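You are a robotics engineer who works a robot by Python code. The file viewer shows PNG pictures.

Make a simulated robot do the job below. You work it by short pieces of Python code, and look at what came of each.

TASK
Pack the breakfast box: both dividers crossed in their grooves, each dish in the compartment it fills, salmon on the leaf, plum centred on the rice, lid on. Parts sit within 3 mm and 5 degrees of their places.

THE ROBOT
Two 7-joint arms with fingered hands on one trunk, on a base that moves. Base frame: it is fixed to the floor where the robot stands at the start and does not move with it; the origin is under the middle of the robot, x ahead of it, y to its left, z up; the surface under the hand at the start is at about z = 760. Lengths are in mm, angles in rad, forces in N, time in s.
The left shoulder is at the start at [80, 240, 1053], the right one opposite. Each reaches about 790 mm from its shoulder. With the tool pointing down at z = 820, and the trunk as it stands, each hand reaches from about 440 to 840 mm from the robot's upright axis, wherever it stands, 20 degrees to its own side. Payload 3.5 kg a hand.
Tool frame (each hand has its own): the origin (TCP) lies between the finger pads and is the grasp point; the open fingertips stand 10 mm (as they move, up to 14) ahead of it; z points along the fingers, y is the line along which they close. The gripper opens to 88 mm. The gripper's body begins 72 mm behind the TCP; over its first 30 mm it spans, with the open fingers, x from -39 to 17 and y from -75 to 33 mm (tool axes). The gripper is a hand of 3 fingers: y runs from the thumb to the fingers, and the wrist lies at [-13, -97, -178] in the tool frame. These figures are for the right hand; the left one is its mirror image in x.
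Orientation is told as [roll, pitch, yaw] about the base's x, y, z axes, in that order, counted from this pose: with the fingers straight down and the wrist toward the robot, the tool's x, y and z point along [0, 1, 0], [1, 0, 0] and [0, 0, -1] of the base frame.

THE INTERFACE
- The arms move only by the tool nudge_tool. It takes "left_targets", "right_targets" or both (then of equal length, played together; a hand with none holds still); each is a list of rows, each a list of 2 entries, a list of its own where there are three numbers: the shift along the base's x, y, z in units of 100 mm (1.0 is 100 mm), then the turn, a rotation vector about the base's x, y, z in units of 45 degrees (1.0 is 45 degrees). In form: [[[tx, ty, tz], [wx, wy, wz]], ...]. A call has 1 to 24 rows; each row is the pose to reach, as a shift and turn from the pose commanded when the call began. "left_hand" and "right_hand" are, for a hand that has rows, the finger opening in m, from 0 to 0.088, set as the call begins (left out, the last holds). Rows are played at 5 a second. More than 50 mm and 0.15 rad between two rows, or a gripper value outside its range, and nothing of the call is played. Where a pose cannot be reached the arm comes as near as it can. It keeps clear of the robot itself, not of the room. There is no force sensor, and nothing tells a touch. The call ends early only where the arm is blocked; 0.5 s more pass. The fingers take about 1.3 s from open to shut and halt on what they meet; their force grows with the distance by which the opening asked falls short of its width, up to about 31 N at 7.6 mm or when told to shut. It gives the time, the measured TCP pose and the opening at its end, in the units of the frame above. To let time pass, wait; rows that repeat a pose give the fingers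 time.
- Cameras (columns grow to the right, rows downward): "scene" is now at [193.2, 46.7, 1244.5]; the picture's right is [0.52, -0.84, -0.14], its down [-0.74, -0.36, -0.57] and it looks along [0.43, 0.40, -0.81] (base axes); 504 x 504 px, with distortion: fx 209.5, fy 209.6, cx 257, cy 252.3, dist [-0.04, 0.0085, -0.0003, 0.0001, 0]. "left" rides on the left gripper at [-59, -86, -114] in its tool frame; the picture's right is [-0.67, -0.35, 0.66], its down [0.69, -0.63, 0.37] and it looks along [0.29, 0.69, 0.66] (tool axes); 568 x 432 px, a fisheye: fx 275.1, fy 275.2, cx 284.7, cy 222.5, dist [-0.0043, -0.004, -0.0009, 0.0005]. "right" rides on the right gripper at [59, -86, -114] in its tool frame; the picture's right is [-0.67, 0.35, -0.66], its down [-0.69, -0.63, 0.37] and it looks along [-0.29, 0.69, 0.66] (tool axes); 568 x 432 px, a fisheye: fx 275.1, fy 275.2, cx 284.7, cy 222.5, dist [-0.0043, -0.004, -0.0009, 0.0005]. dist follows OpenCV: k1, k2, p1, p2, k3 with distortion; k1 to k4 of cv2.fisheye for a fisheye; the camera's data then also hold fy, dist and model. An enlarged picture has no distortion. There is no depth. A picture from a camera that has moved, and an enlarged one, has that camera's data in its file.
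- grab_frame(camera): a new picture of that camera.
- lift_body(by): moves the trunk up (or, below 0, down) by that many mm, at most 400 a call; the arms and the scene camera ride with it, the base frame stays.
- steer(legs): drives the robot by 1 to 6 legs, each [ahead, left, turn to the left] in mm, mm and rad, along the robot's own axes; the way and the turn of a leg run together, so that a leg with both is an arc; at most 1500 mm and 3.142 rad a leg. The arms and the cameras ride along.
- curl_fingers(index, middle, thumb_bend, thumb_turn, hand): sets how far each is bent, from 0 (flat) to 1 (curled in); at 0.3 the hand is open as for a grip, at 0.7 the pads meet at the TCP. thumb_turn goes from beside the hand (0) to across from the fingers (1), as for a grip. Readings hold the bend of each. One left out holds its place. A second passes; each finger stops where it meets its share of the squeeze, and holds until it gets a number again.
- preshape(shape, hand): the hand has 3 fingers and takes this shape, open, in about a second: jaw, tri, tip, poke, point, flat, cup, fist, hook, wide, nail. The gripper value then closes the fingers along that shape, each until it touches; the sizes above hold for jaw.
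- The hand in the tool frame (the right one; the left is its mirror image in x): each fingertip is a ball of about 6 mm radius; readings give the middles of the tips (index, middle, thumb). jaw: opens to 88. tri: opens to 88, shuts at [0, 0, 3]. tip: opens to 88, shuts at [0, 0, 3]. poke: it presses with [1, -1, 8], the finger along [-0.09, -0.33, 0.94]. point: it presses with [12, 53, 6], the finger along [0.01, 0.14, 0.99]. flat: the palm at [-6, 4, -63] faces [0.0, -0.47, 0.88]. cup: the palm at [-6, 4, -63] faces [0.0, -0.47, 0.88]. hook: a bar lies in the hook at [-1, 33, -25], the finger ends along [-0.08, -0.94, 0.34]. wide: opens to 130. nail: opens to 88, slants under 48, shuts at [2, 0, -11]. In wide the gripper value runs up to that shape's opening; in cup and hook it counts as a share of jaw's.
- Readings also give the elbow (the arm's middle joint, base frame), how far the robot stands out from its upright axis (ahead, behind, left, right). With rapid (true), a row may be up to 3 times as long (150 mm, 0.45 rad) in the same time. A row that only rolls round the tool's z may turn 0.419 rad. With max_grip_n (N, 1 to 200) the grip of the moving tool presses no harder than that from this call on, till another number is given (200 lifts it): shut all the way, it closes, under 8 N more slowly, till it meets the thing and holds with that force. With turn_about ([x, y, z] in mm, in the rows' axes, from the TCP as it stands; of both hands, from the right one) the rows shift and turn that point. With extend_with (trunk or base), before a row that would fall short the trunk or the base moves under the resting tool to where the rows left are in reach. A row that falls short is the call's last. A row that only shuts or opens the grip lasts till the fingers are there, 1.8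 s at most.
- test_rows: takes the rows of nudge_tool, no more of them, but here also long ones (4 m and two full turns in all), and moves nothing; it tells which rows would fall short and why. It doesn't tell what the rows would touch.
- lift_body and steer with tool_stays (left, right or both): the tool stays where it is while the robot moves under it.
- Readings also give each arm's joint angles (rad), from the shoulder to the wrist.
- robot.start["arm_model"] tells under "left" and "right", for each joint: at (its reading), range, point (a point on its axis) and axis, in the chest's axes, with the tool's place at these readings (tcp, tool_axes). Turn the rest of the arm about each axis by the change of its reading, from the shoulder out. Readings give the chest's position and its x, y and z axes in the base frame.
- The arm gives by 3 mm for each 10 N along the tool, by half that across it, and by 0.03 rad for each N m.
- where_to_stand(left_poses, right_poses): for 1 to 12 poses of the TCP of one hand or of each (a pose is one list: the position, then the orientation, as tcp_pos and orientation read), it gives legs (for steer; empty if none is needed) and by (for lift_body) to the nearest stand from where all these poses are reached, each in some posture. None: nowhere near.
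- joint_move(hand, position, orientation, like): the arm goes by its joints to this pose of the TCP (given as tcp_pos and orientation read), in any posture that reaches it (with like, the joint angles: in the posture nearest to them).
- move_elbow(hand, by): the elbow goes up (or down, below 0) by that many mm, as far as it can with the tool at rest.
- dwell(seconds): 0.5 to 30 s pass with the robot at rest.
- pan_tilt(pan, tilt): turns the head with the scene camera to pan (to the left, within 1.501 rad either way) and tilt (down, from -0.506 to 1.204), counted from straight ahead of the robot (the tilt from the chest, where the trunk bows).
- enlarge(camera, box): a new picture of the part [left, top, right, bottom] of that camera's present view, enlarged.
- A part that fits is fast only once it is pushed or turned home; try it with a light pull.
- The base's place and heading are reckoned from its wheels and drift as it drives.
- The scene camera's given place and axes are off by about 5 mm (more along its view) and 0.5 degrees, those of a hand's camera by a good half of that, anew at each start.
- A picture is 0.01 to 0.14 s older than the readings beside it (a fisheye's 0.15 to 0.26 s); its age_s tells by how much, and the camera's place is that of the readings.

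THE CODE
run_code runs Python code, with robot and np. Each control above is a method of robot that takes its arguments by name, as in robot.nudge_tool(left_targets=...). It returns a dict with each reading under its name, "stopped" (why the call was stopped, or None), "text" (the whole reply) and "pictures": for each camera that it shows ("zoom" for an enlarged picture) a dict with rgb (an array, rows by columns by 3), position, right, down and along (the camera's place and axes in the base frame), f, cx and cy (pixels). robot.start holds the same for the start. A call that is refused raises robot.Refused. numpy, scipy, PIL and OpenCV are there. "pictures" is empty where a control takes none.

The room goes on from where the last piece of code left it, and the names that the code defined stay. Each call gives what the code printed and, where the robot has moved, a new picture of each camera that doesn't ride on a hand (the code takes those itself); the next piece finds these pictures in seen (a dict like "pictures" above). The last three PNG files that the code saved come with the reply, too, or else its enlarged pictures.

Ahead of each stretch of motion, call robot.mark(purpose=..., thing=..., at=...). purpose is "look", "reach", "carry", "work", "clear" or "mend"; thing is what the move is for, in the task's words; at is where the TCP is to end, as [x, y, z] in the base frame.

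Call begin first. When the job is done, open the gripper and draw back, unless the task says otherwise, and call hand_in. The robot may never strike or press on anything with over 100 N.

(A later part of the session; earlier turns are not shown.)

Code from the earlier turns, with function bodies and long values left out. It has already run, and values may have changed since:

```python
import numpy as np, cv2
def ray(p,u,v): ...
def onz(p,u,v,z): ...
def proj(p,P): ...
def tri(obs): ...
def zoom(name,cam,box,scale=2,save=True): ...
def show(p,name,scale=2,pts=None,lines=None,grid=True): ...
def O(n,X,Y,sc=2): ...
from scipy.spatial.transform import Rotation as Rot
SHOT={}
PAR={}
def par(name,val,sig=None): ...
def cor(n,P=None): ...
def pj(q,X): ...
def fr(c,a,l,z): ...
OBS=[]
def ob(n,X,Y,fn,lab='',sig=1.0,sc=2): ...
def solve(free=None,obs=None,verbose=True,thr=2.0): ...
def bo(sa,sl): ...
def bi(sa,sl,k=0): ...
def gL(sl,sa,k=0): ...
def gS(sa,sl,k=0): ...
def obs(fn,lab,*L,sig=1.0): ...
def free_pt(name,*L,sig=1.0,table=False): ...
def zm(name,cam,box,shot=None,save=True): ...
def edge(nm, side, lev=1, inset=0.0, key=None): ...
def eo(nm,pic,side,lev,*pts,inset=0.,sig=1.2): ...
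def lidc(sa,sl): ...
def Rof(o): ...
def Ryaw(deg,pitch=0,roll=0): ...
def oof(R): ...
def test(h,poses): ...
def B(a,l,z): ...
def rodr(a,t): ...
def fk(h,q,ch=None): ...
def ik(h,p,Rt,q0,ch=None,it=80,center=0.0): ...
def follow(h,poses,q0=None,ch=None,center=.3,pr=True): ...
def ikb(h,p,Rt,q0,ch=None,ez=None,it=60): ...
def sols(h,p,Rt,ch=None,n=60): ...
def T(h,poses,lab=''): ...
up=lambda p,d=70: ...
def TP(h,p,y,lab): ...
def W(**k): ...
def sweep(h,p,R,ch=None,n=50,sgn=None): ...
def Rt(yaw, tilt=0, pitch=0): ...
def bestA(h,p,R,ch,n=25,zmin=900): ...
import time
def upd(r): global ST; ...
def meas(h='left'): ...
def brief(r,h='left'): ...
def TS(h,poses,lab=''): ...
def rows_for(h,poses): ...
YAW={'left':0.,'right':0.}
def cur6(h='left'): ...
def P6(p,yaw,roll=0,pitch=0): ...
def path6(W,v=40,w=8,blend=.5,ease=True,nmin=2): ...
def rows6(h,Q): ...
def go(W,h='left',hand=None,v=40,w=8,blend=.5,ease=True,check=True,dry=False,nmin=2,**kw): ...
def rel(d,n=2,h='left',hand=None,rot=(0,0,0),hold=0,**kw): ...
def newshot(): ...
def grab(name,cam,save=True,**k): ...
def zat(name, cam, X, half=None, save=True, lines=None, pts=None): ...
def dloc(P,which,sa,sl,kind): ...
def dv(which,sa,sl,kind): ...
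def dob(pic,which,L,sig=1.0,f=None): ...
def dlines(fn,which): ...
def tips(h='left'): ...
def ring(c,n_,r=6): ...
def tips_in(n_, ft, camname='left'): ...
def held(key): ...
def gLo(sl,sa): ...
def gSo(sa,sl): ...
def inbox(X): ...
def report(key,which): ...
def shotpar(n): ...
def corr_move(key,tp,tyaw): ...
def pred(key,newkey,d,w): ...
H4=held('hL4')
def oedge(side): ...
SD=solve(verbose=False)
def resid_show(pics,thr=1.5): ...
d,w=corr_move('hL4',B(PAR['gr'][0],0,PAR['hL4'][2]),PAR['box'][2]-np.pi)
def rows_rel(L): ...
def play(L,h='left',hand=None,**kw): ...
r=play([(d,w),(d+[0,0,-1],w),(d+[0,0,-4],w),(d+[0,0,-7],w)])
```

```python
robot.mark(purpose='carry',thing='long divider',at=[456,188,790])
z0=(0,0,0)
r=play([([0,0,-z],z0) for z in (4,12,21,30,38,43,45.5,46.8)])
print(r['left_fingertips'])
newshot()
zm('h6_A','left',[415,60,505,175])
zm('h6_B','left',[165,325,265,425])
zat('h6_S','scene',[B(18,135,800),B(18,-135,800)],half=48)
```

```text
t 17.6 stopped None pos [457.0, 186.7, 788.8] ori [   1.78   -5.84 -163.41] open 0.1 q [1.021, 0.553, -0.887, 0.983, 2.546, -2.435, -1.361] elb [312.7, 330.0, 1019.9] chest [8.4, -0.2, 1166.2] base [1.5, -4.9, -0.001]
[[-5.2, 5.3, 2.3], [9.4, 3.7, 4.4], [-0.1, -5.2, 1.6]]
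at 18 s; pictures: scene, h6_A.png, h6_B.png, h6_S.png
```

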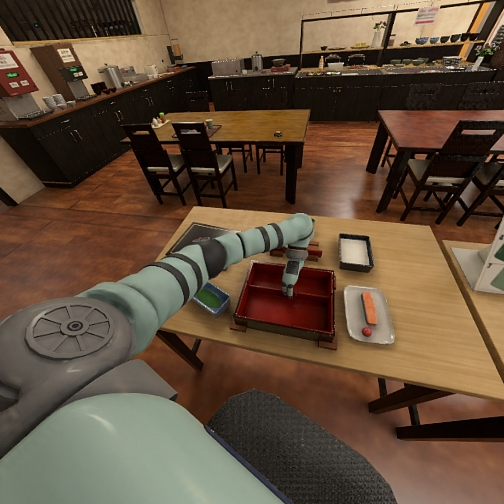

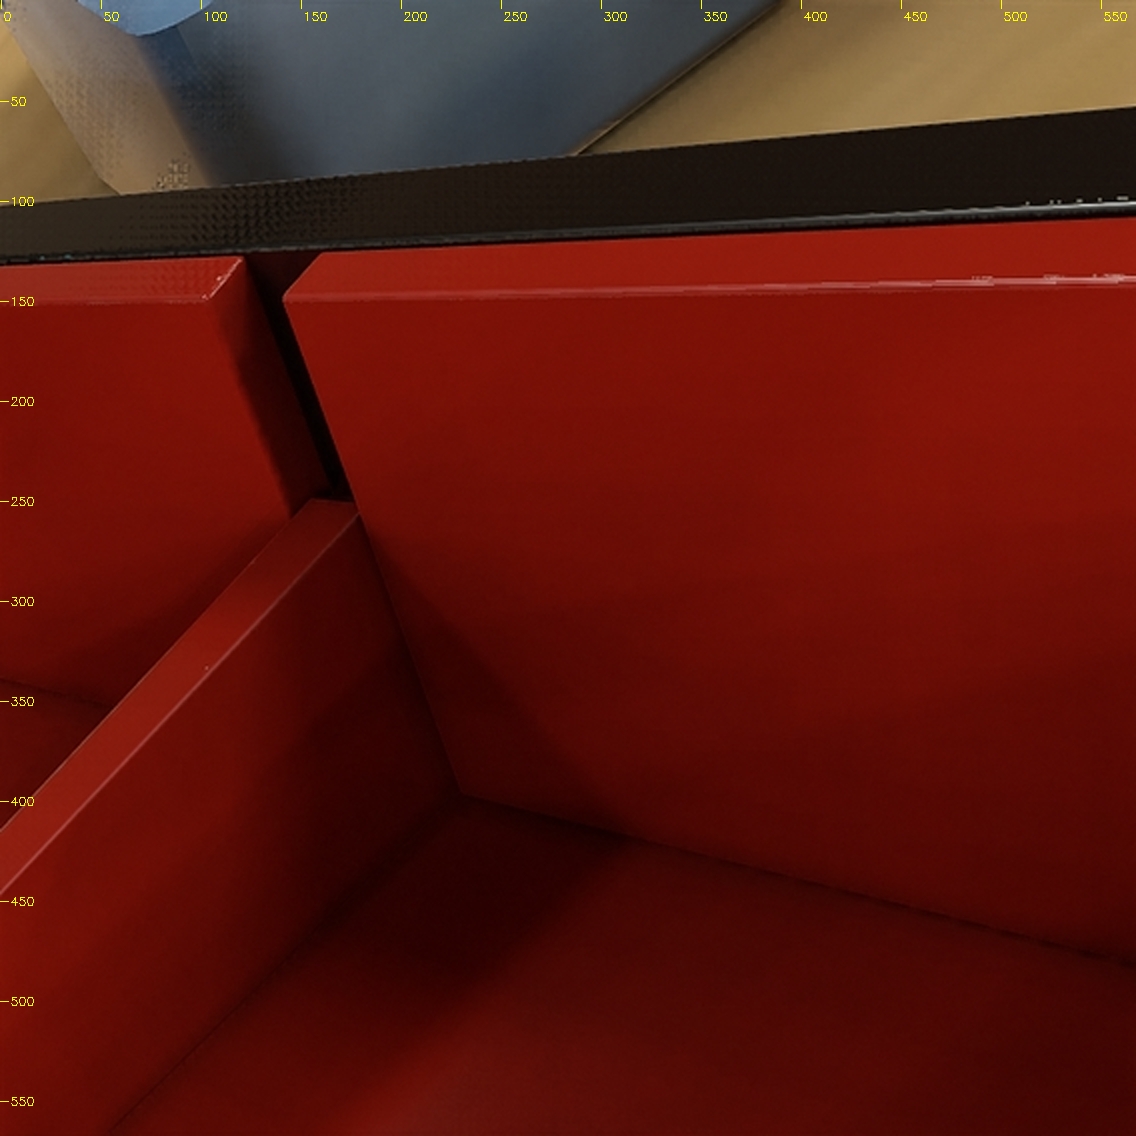

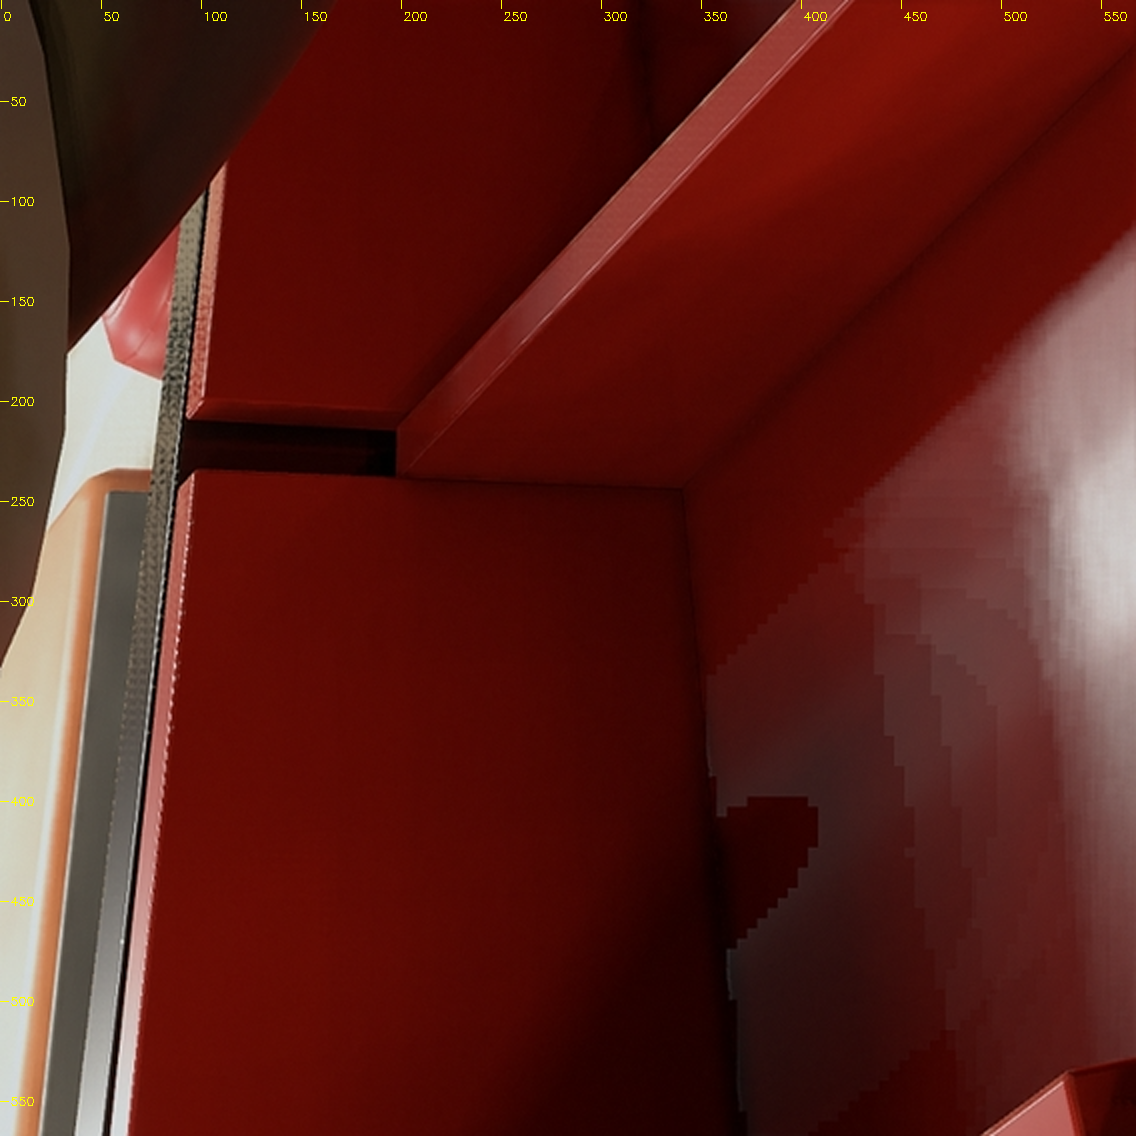

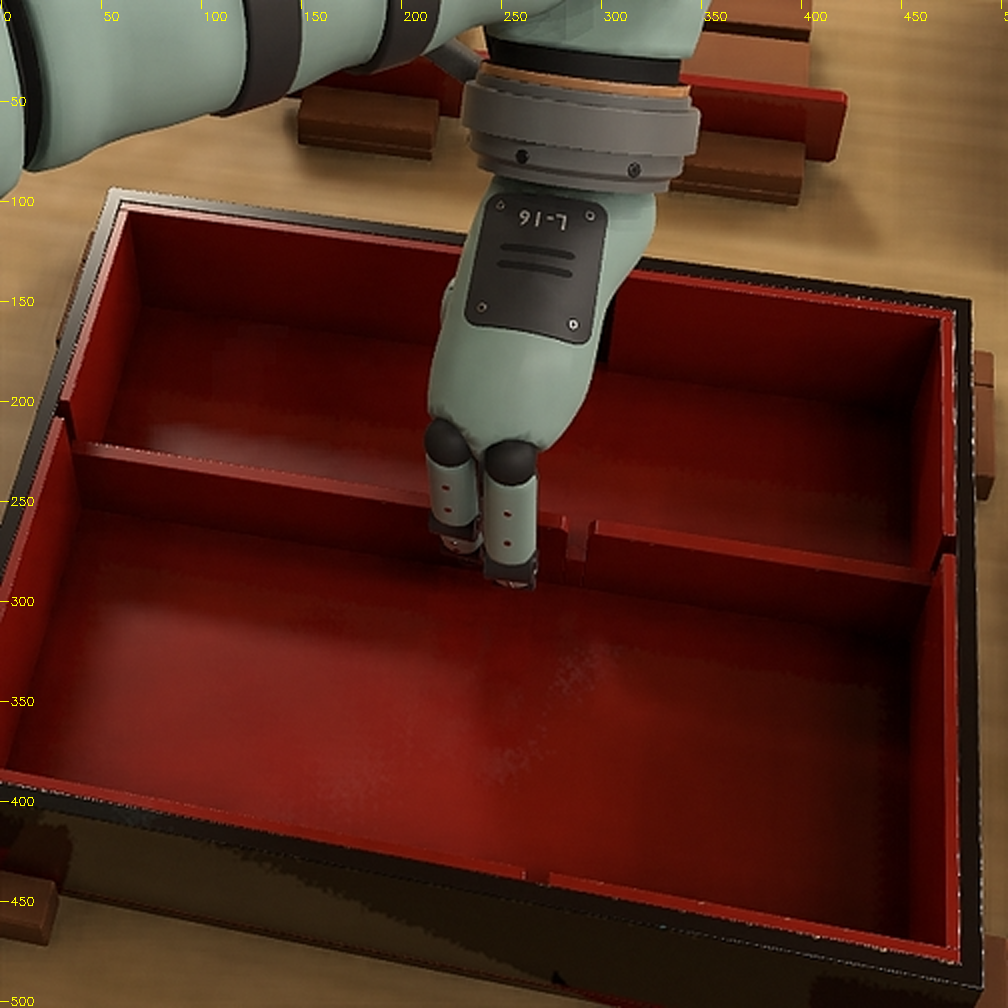

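```python
YAW['left']=cur6()[5]
robot.mark(purpose='clear',thing='long divider',at=[457,187,845])
r=rel([0,0,0],n=1,hand=24)
gp=fr(PAR['dS'],0.3,4,789); ys=np.degrees(PAR['dS'][2]); print(gp,ys)
robot.mark(purpose='reach',thing='short divider',at=gp.tolist())
c=cur6()
r=go([P6([c[0],c[1],852],c[5],c[3],c[4]),P6([gp[0],gp[1],856],ys),P6(gp,ys)],v=28,w=13,blend=[(.4,.08),(.08,.4)])
newshot(); grab('L7','left',save=False)
show(cor('L7'),'L7',2,lines=dlines(dv,'S'))
```

```text
t 19.0 stopped None pos [457.3, 189.1, 787.2] ori [   1.78   -5.84 -163.29] open 24.9 q [1.019, 0.553, -0.887, 0.981, 2.543, -2.433, -1.363] elb [310.6, 328.4, 1019.4] chest [8.5, -0.2, 1166.2] base [1.5, -4.9, -0.001]
[632.01 254.94 789.  ] 19.482482696852273
20 rows; err [-1.31 -0.34 -0.1   0.06  0.11 -0.23]
t 23.5 stopped None pos [630.7, 254.6, 788.9] ori [ 0.06  0.11 19.25] open 25.0 q [0.867, 0.634, -0.726, 1.248, 0.784, -1.358, 1.412] elb [278.0, 365.7, 1002.2] chest [8.6, -0.1, 1165.7] base [1.5, -4.9, -0.001]
at 23 s; pictures: scene, L7.png
```

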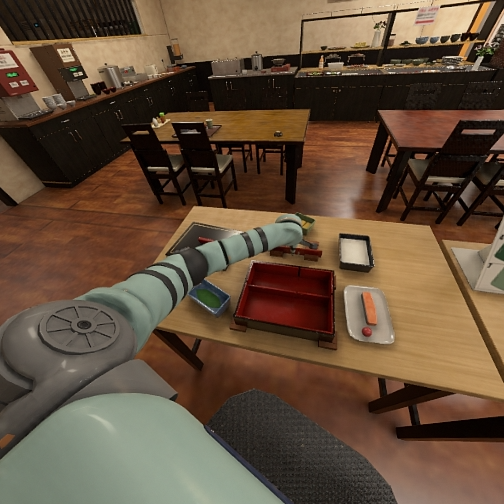

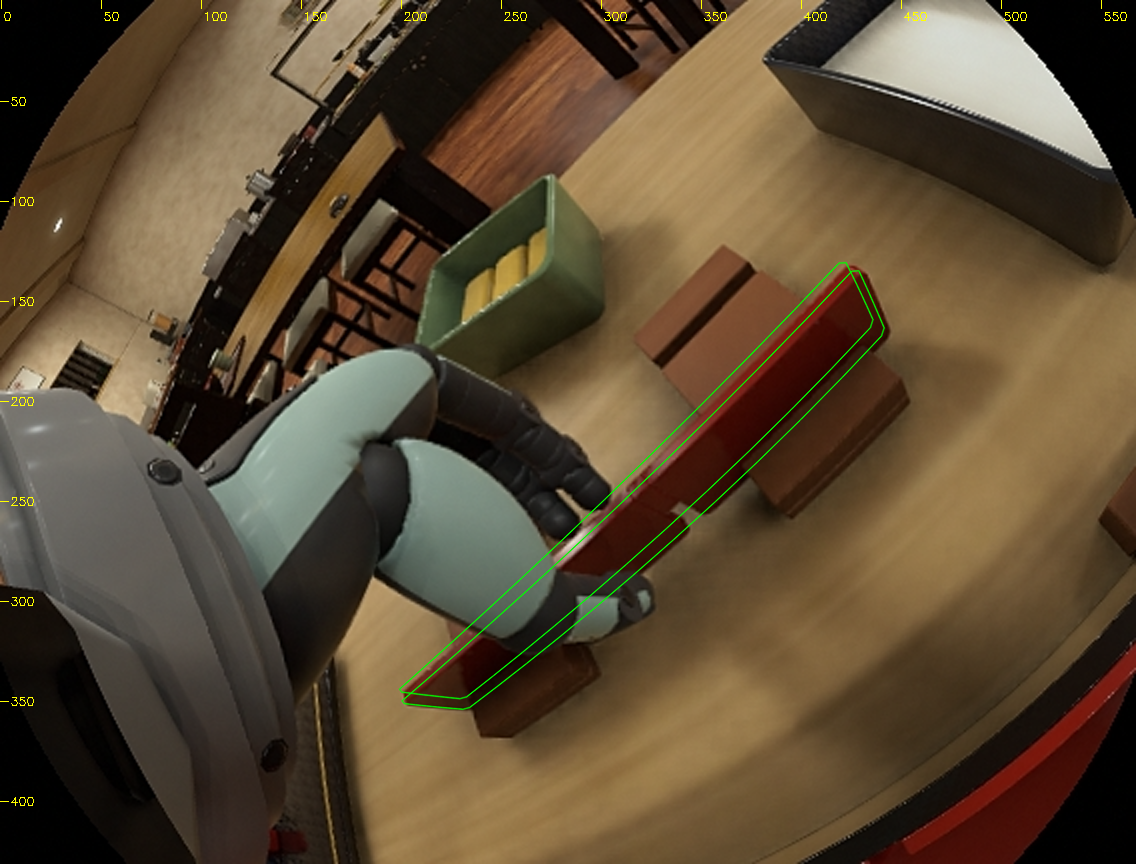

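```python
zm('g7','left',[200,80,310,190]); zm('r7','left',[375,0,560,140])
robot.mark(purpose='reach',thing='short divider',at=gp.tolist())
r=rel([0,0,0],n=1,hand=0); print(r['left_fingertips'])
# in-hand pose seen with the long divider
R4=Rof(np.radians([1.26,-4.93,-163.18])); p4=np.array([457.0,188.5,843.2]); h=PAR['hL4']
Rin=R4.T@Rot.from_euler('ZYX',h[3:]).as_matrix(); pin=R4.T@(h[:3]-p4); print(pin)
pinS=pin+Rin@[0,-4,0]
def tcp_for(pos,yaw,Rin,pin,yawref):
    Rd=Rot.from_euler('ZYX',[yaw,0,0]).as_matrix(); Rt_=Rd@Rin.T; o=np.degrees(oof(Rt_)); o[2]+=360*np.round((yawref-o[2])/360)
    return np.r_[np.array(pos)-Rt_@pin,o]
tS=tcp_for(B(0,PAR['gr'][1],PAR['bz'][0]+32+12),PAR['box'][2]+np.pi/2,Rin,pinS,-250); print(tS)
c=cur6(); hi=tS.copy(); hi[2]=868
WS=[P6([c[0],c[1],858],c[5]),P6([500,240,866],-130),hi,tS]
go(WS,v=30,w=15,blend=[(.35,.1),(.5,.5),(.1,.5)],dry=True)
Q=path6([c]+WS,v=30,w=15,blend=[(.35,.1),(.5,.5),(.1,.5)]); e=tS.copy(); e[2]-=63
print(robot.test_rows(left_targets=rows6('left',list(Q)+[e]))['text'])
```

```text
t 25.6 stopped None pos [631.3, 253.9, 789.2] ori [ 0.06  0.   19.25] open 1.7 q [0.867, 0.634, -0.726, 1.248, 0.782, -1.358, 1.412] elb [278.0, 365.7, 1002.2] chest [9.0, -0.0, 1165.7] base [1.5, -4.9, -0.001]
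[[-5.1, 5.3, 2.1], [6.9, 5.8, 3.1], [-1.4, -5.9, 1.0]]
[-0.93  0.76 -5.75]
[ 443.78  154.44  853.16    1.58   -5.67 -253.29]
23 rows every row is in reach
left fingertips at the last pose, as now bent (base frame): [[447.0, 160.0, 852.0], [435.0, 157.0, 852.0], [446.0, 148.0, 853.0]]
[[ 631.3  253.9  800.8    0.     0.    19.3]
 [ 631.3  253.9  823.9    0.     0.    19.3]
 [ 627.9  253.5  852.3    0.     0.    15.4]
 [ 615.2  252.2  859.     0.     0.     1. ]
 [ 602.5  250.8  859.8    0.     0.   -13.5]
 [ 589.7  249.5  860.5    0.     0.   -28. ]
 [ 577.   248.2  861.3    0.     0.   -42.4]
 [ 564.3  246.8  862.1    0.    -0.   -56.9]
 [ 551.9  245.   862.8    0.    -0.   -71.4]
 [ 540.   242.5  863.5    0.    -0.1  -85.8]
 [ 528.7  239.2  864.2    0.1   -0.3 -100.3]
 [ 517.9  235.1  864.8    0.1   -0.5 -114.8]
 [ 507.7  230.1  865.3    0.2   -0.8 -129.2]
 [ 498.2  224.2  865.8    0.3   -1.1 -143.7]
 [ 489.4  217.3  866.3    0.4   -1.5 -158.2]
 [ 481.3  209.4  866.6    0.6   -2.  -172.6]
 [ 474.1  200.3  866.9    0.7   -2.6 -187.1]
 [ 467.4  190.4  867.2    0.9   -3.3 -201.5]
 [ 460.8  180.3  867.4    1.1   -4.  -216. ]
 [ 454.2  170.3  867.6    1.3   -4.6 -230.4]
 [ 447.6  160.3  867.6    1.5   -5.3 -244.9]
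 [ 443.8  154.5  861.8    1.6   -5.7 -253.2]
 [ 443.8  154.4  853.2    1.6   -5.7 -253.3]]
every row is in reach
left fingertips at the last pose, as now bent (base frame): [[447.0, 160.0, 789.0], [435.0, 157.0, 789.0], [446.0, 148.0, 790.0]]
at 26 s; pictures: scene, g7.png, r7.png
```

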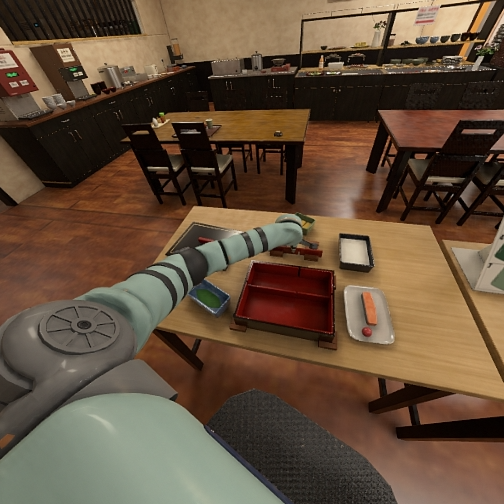

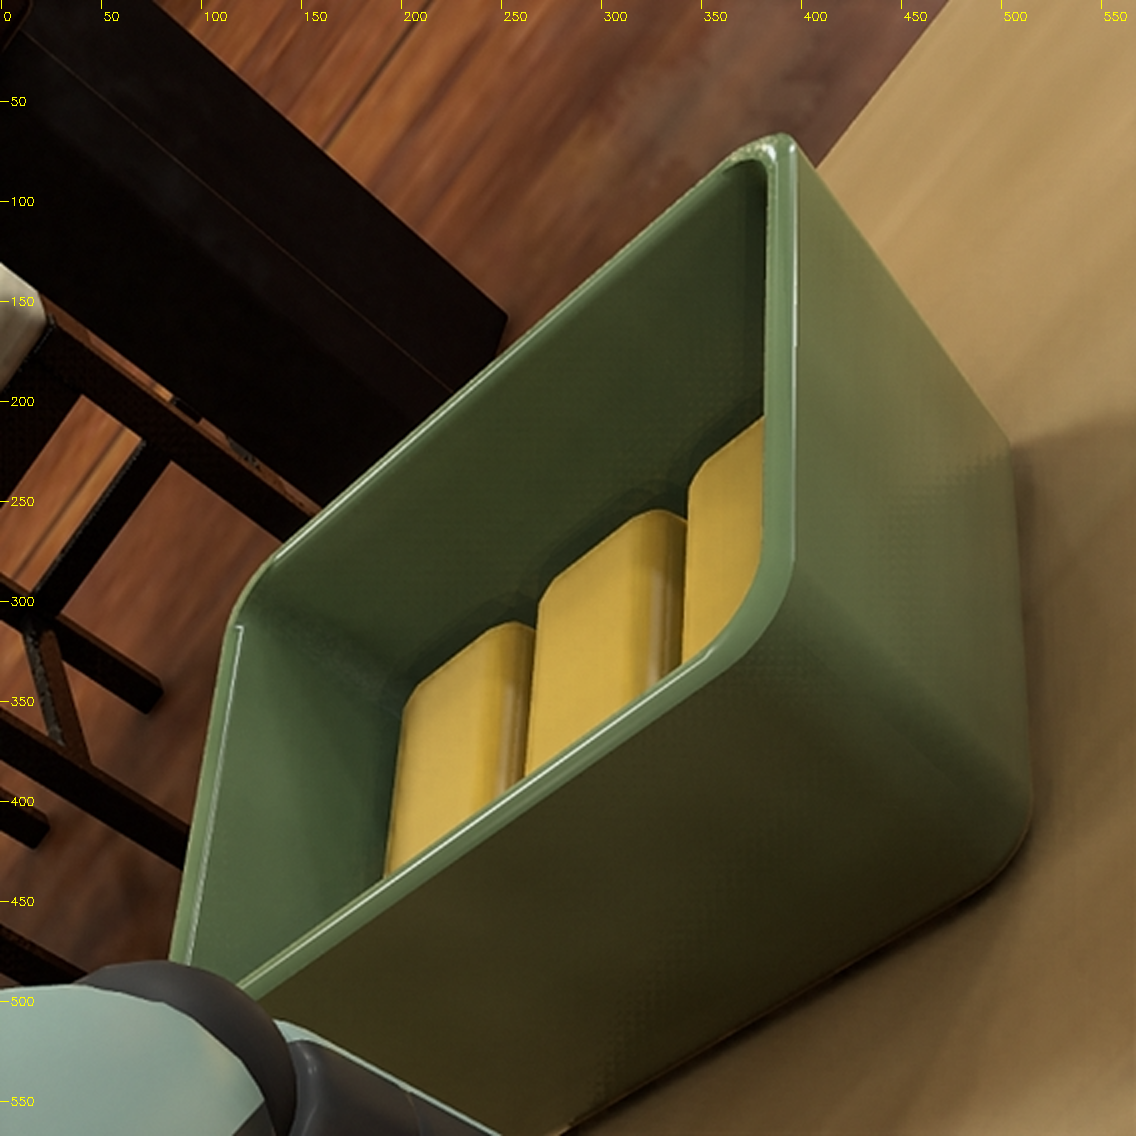

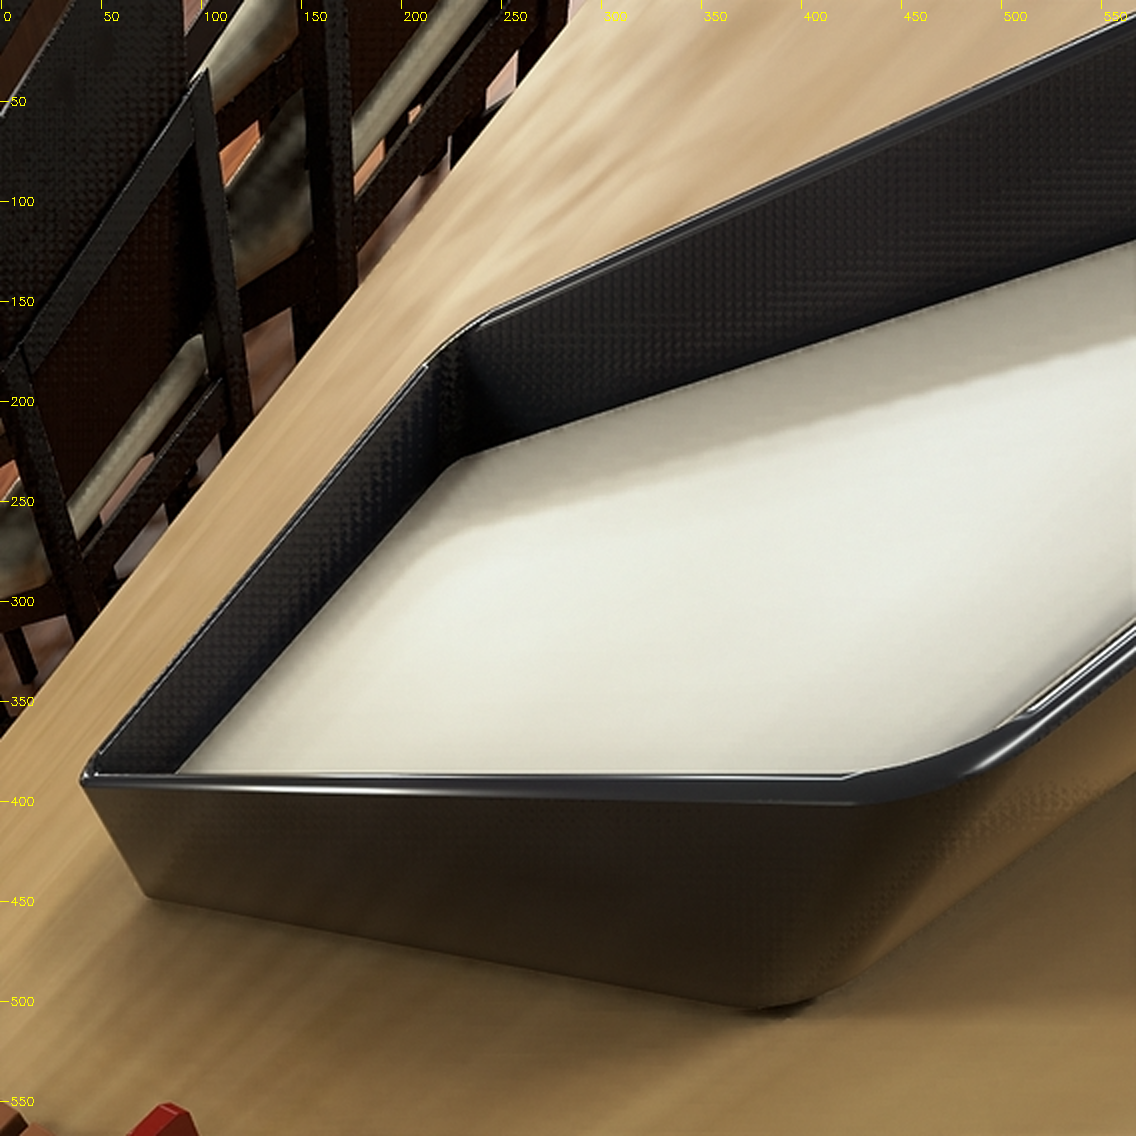

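```python
robot.mark(purpose='carry',thing='short divider',at=[444,154,790])
r=go(WS,v=30,w=15,blend=[(.35,.1),(.5,.5),(.1,.5)])
print(r['left_fingertips'])
newshot(); grab('L8','left')
zat('h8_S','scene',[B(110,-28,860),B(-110,-28,860),B(0,137,815),B(0,-137,815)])
```

```text
23 rows; err [-0.08 -1.84  1.04 -0.09 -0.11 -0.08]
t 30.7 stopped None pos [443.7, 152.6, 854.2] ori [  1.49  -5.79 106.63] open 0.6 q [1.546, 0.546, -1.681, 1.501, 2.461, -2.398, -2.239] elb [365.4, 283.3, 1146.2] chest [8.5, -0.5, 1166.3] base [1.5, -4.9, -0.001]
[[-5.1, 5.3, 2.1], [10.6, 5.0, 2.3], [-1.4, -5.9, 1.0]]
at 31 s; pictures: scene, L8.png, h8_S.png
```

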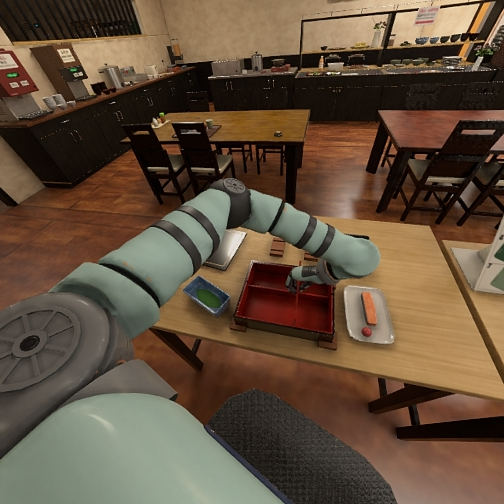

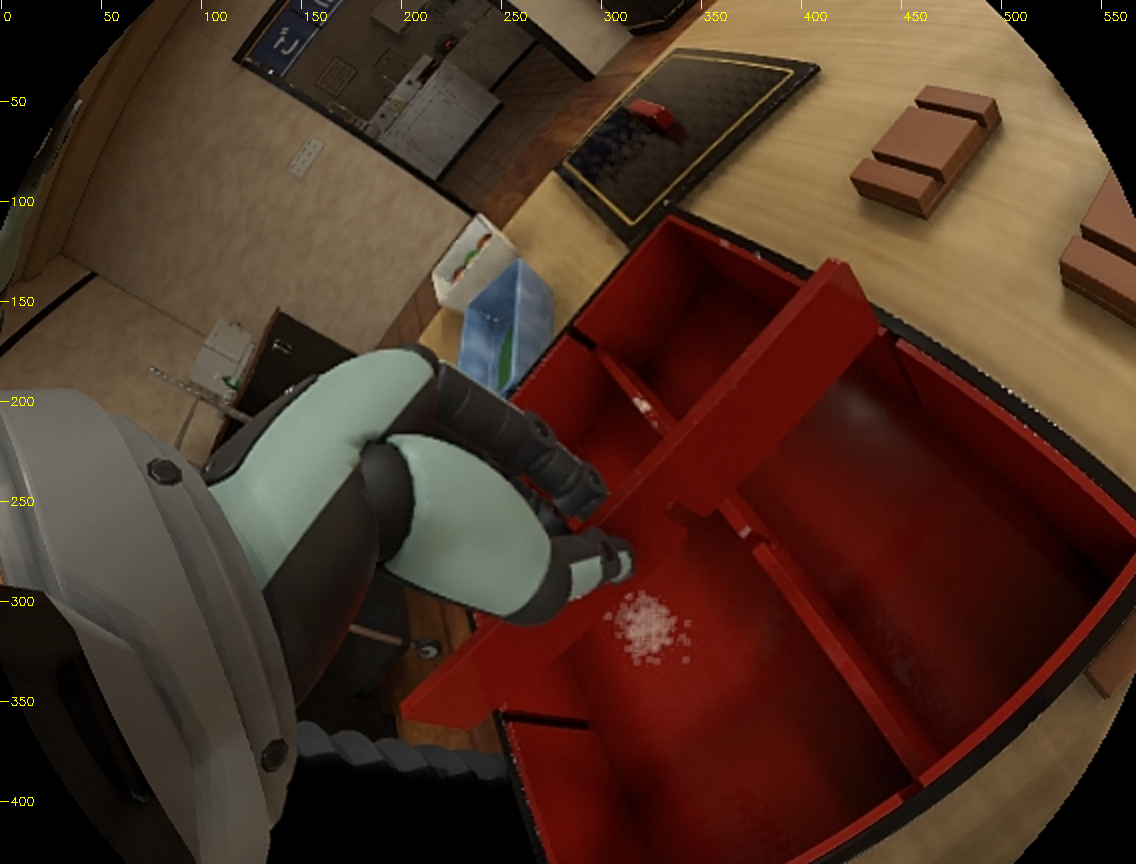

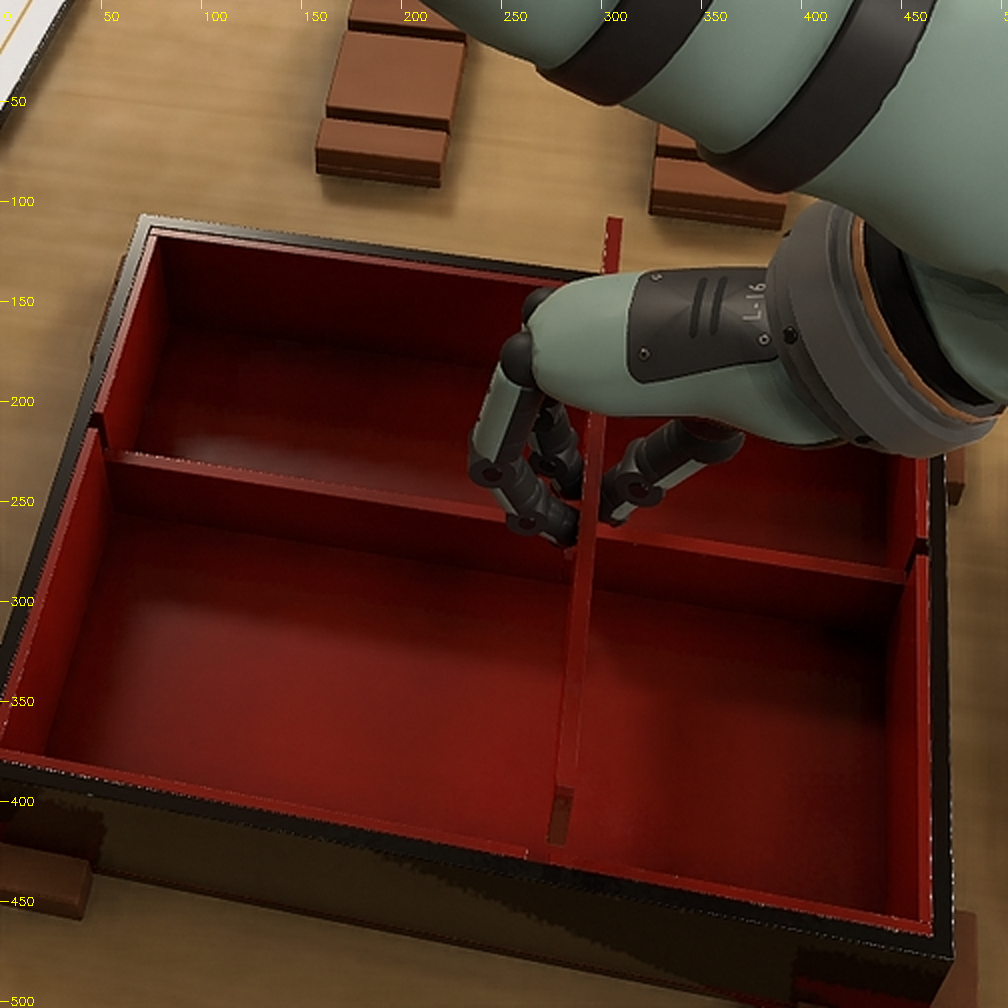

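```python
zm('h8_A','left',[385,112,480,212])
zm('h8_B','left',[195,305,300,400])
zm('h8_C','left',[318,225,408,305])
```

```text
at 31 s; pictures: h8_A.png, h8_B.png, h8_C.png
```

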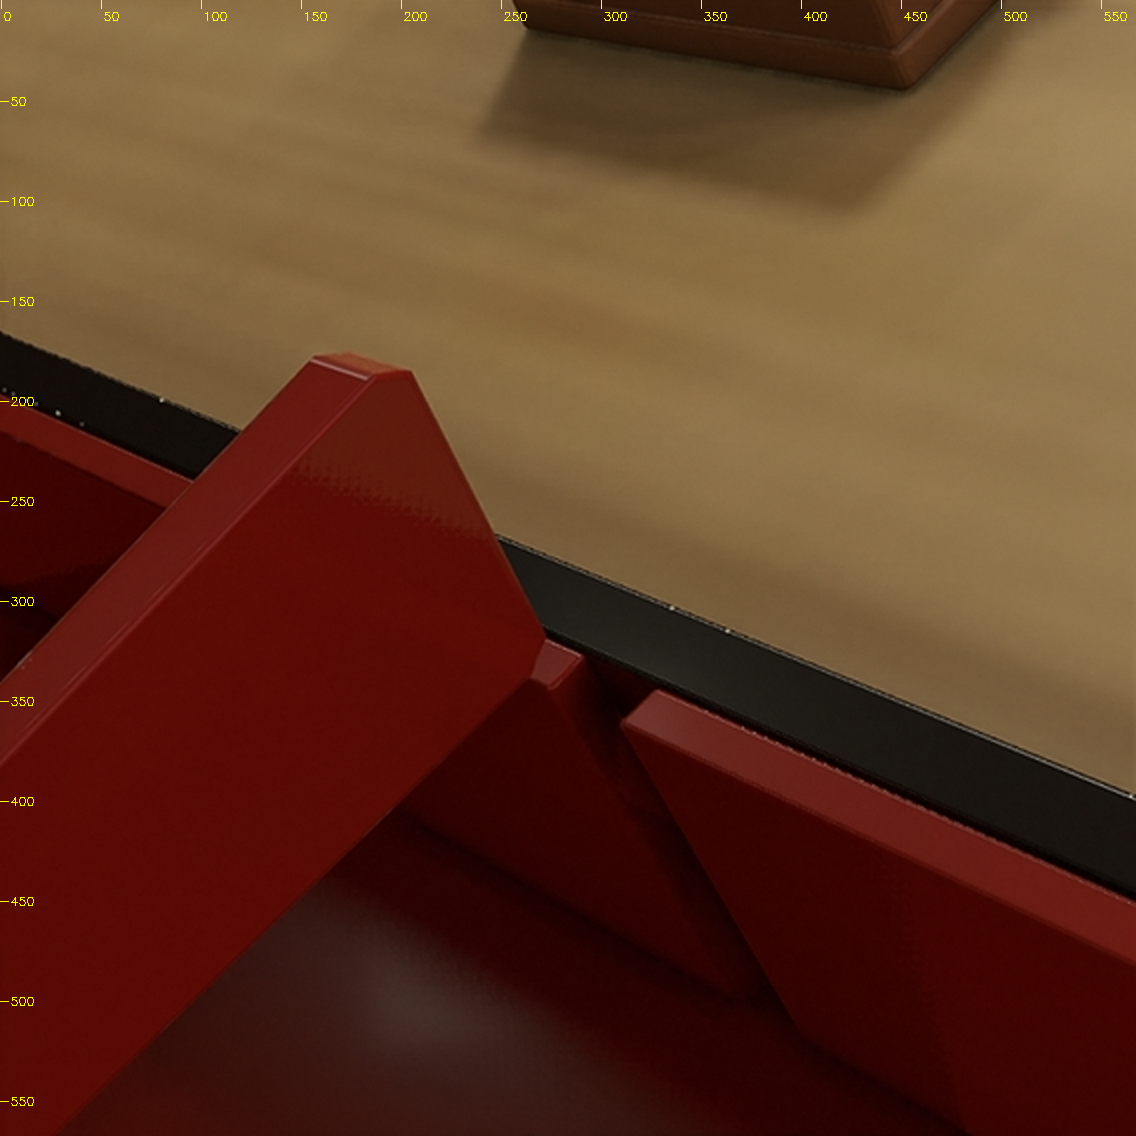

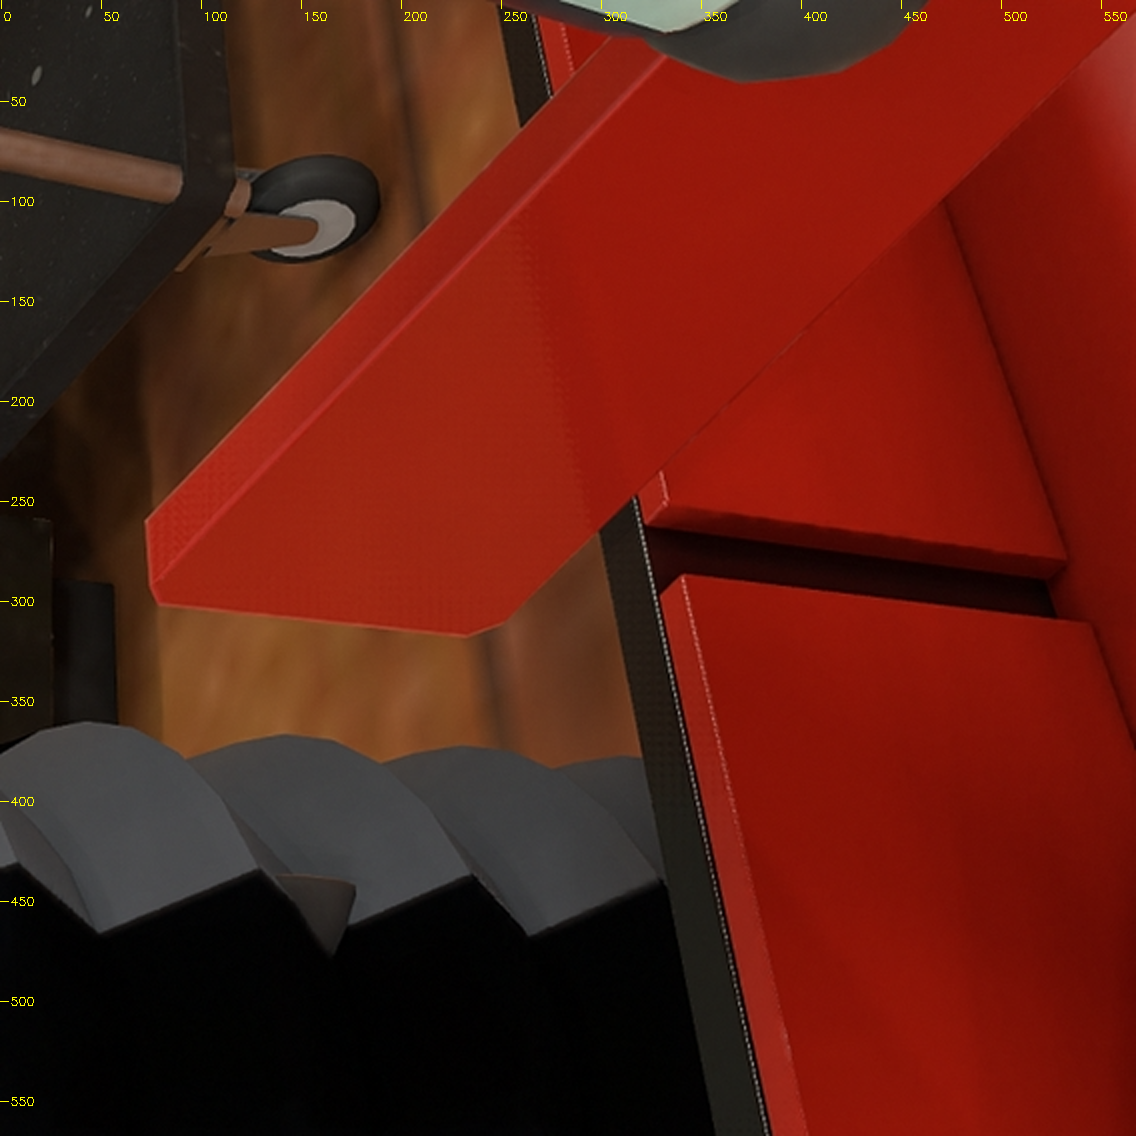

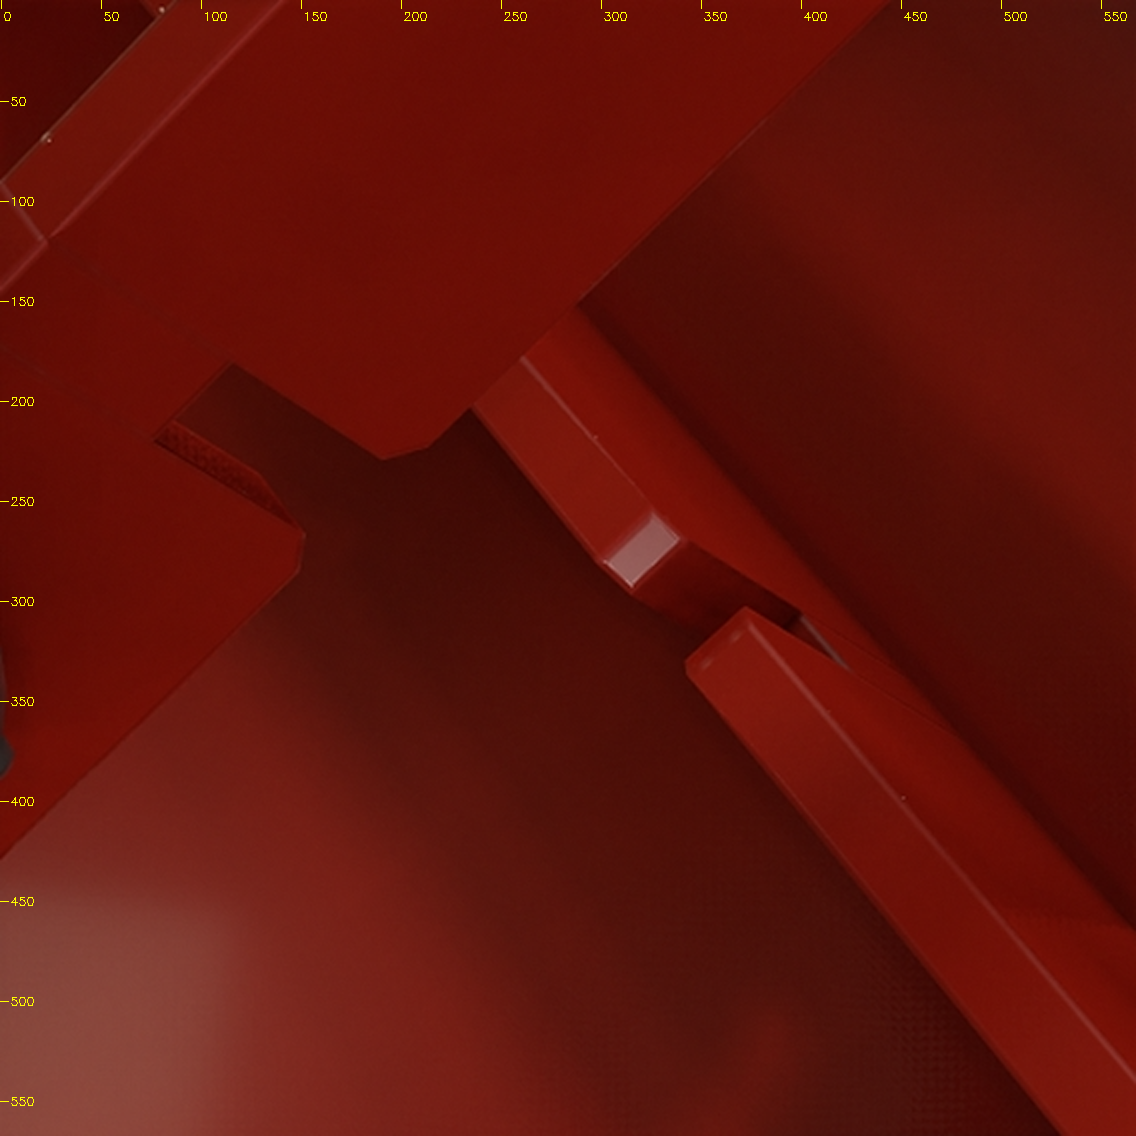

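```python
par('hS8',[*B(0,-28,860),PAR['box'][2]+np.pi/2,0,0]); H8=held('hS8')
dob('h8_A','S',[(1,-1,'top',311,358),(-1,-1,'top',374,379),(1,-1,'et',349,352),(-1,-1,'et',412,372),(-1,-1,'eb',546,637),(-1,-1,'bot',531,676)],f=H8)
dob('h8_B','S',[(1,1,'top',146,521),(-1,1,'top',151,585),(-1,1,'et',160,603),(-1,1,'eb',468,636),(-1,1,'bot',505,622)],f=H8)
dob('h8_C','S',[(-1,1,'sm',153,440),(-1,-1,'sm',233,362),(-1,-1,'st',47,241)],f=H8,sig=1.5)
dob('h8_S','S',[(1,-1,'top',608,217),(-1,-1,'top',622,218),(1,1,'bot',549,843),(-1,1,'bot',566,846)],f=H8,sig=1.3)
obs(gS(1,1),'gBl',('h8_A',552,690)); obs(gSo(1,1),'gBlo',('h8_A',586,656)); obs(gS(1,-1),'gBr',('h8_A',622,723)); obs(gSo(1,-1),'gBro',('h8_A',660,689)); obs(gS(1,-1,1),'gBrb',('h8_A',803,1037),sig=2)
obs(gS(-1,1),'gFl',('h8_B',668,506)); obs(gSo(-1,1),'gFlo',('h8_B',646,524)); obs(gS(-1,-1),'gFr',('h8_B',683,574)); obs(gSo(-1,-1),'gFro',('h8_B',660,596)); obs(gS(-1,1,1),'gFlb',('h8_B',1066,557),sig=1.5); obs(gS(-1,-1,1),'gFrb',('h8_B',1091,623),sig=1.5)
obs(oedge('B'),'oB',('h8_A',2,331),('h8_A',1130,795)); obs(oedge('F'),'oF',('h8_B',498,5),('h8_B',716,1130))
obs(bo(1,1),'oBL',('h8_S',141,214),('L8',667,201)); obs(bo(-1,-1),'oFR',('h8_S',953,957)); obs(gS(-1,1),'gFl',('h8_S',527,849)); obs(gL(-1,-1),'gRf',('h8_S',917,556))
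obs(lidc(1,-1),'lidBR',('L8',820,66))
eo('green','g7','B',1,(285,545),(720,160),sig=1.5); eo('green','g7','L',1,(224,630),(169,950),sig=1.5); eo('green','g7','R',1,(798,170),(795,550),sig=1.5); eo('green','g7','F',1,(265,997),(720,670),sig=1.5); eo('green','g7','F',0,(570,1130),(980,886),sig=2); eo('green','g7','R',0,(1012,460),(1032,790),sig=2)
eo('rice','r7','R',1,(500,301),(1130,13),sig=1.5); eo('rice','r7','B',1,(100,748),(420,365),sig=1.5); eo('rice','r7','L',1,(120,788),(850,805),sig=1.5); eo('rice','r7','L',0,(160,899),(750,1007),sig=1.5)
dob('L7','S',[(0,-1,'mid',856,268),(-1,-1,'midb',889,336)],sig=1.5)
for n in ('h8_A','h8_S','g7'): shotpar(n)
import warnings; warnings.filterwarnings('ignore')
t0=time.time(); SD=solve(verbose=False); print(time.time()-t0)
resid_show(('h8_A','h8_B','h8_C','h8_S','L8'))
for k in ('m_left','box','bi','bz','gr','gd','zt','dv','dlen','slot','hS8','sh_'+SHOT['h8_A'],'sh_'+SHOT['g7'],'green','green_d','rice','rice_d'): print(k,np.round(PAR[k],4).tolist(),np.round(SD[k],3).tolist())
report('hS8','S')
```

```text
42.61957359313965
  res h8_C S-11sm [1.58 0.89]
  res h8_S S11bot [-2.16 -0.21]
  res h8_A gBrb [2.26 1.  ]
  res h8_B gFl [-0.37 -1.51]
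  res L8 oBL [2.17 1.77]
  res h8_S oFR [0.81 1.57]
m_left [-0.9581, -0.0342, -2.2035, 0.0005, -0.0011, -0.0005] [1.246, 0.799, 1.227, 0.002, 0.001, 0.002]
box [438.9347, 182.6935, 0.3381] [0.483, 0.528, 0.002]
bi [97.9833, 128.1278] [0.238, 0.308]
bz [815.1101, 764.0743] [1.808, 1.845]
gr [18.0552, -28.1767, 6.2933] [0.103, 0.154, 0.076]
gd [3.2156] [0.062]
zt [757.9803] [1.902]
dv [4.9382, 32.0412, 2.0252, 795.2872] [0.05, 0.12, 0.04, 1.854]
dlen [131.3457, 101.2339] [0.34, 0.269]
slot [28.1535, -18.0458, 5.7016] [0.354, 0.133, 0.131]
hS8 [446.3323, 153.8964, 859.448, 1.9316, -0.0123, 0.0351] [0.512, 0.564, 1.807, 0.003, 0.004, 0.002]
sh_left8 [0.6819, 0.8231, 0.4982, 0.0009, 0.0008, 0.0014] [0.636, 0.653, 0.586, 0.001, 0.001, 0.001]
sh_left7 [-1.518, -1.0176, 0.706, -0.0007, -0.0003, -0.0004] [0.704, 0.633, 0.694, 0.001, 0.001, 0.001]
green [785.3527, 290.0058, -0.1247] [1.014, 0.804, 0.004]
green_d [37.6443, 47.5279, 42.1534, 5.405] [0.23, 0.183, 0.638, 0.698]
rice [728.7389, 56.6189, 0.3413] [0.917, 0.782, 0.003]
rice_d [75.4846, 55.1776, 42.405, 6.0623] [0.314, 0.242, 0.625, 0.569]
angles [91.31 -0.71  2.01]
1 top [-103.79  -31.95  860.98] bottom [-104.78  -31.62  833.01]
-1 top [ 98.5  -27.25 853.87] bottom [ 97.51 -26.93 825.9 ]
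at 31 s; pictures: none, as the robot has not moved
```

```python
d,w=corr_move('hS8',B(0,PAR['gr'][1],PAR['bz'][0]+PAR['dv'][1]+3),PAR['box'][2]+np.pi/2); print(d,w)
robot.mark(purpose='carry',thing='short divider',at=[447,156,790])
r=rel(d,n=3,rot=w); print(r['left_fingertips'])
newshot(); pred('hS8','hS9',d,w); H9=held('hS9')
zm('h9_A','left',[385,112,480,212])
zm('h9_B','left',[195,305,300,400])
zat('h9_S','scene',[B(110,-28,840),B(-110,-28,840)])
```

```text
[ 2.12  2.28 -9.39] [ 0.02 -2.13 -1.32]
t 31.7 stopped None pos [445.6, 154.9, 845.8] ori [ -0.34  -5.33 105.54] open 1.1 q [1.517, 0.552, -1.67, 1.522, 2.386, -2.386, -2.234] elb [363.1, 284.6, 1137.4] chest [8.5, -3.0, 1165.6] base [1.5, -4.9, -0.001]
[[-5.1, 5.3, 2.1], [6.8, 5.5, 2.8], [-1.4, -5.9, 1.0]]
at 32 s; pictures: scene, h9_A.png, h9_B.png, h9_S.png
```

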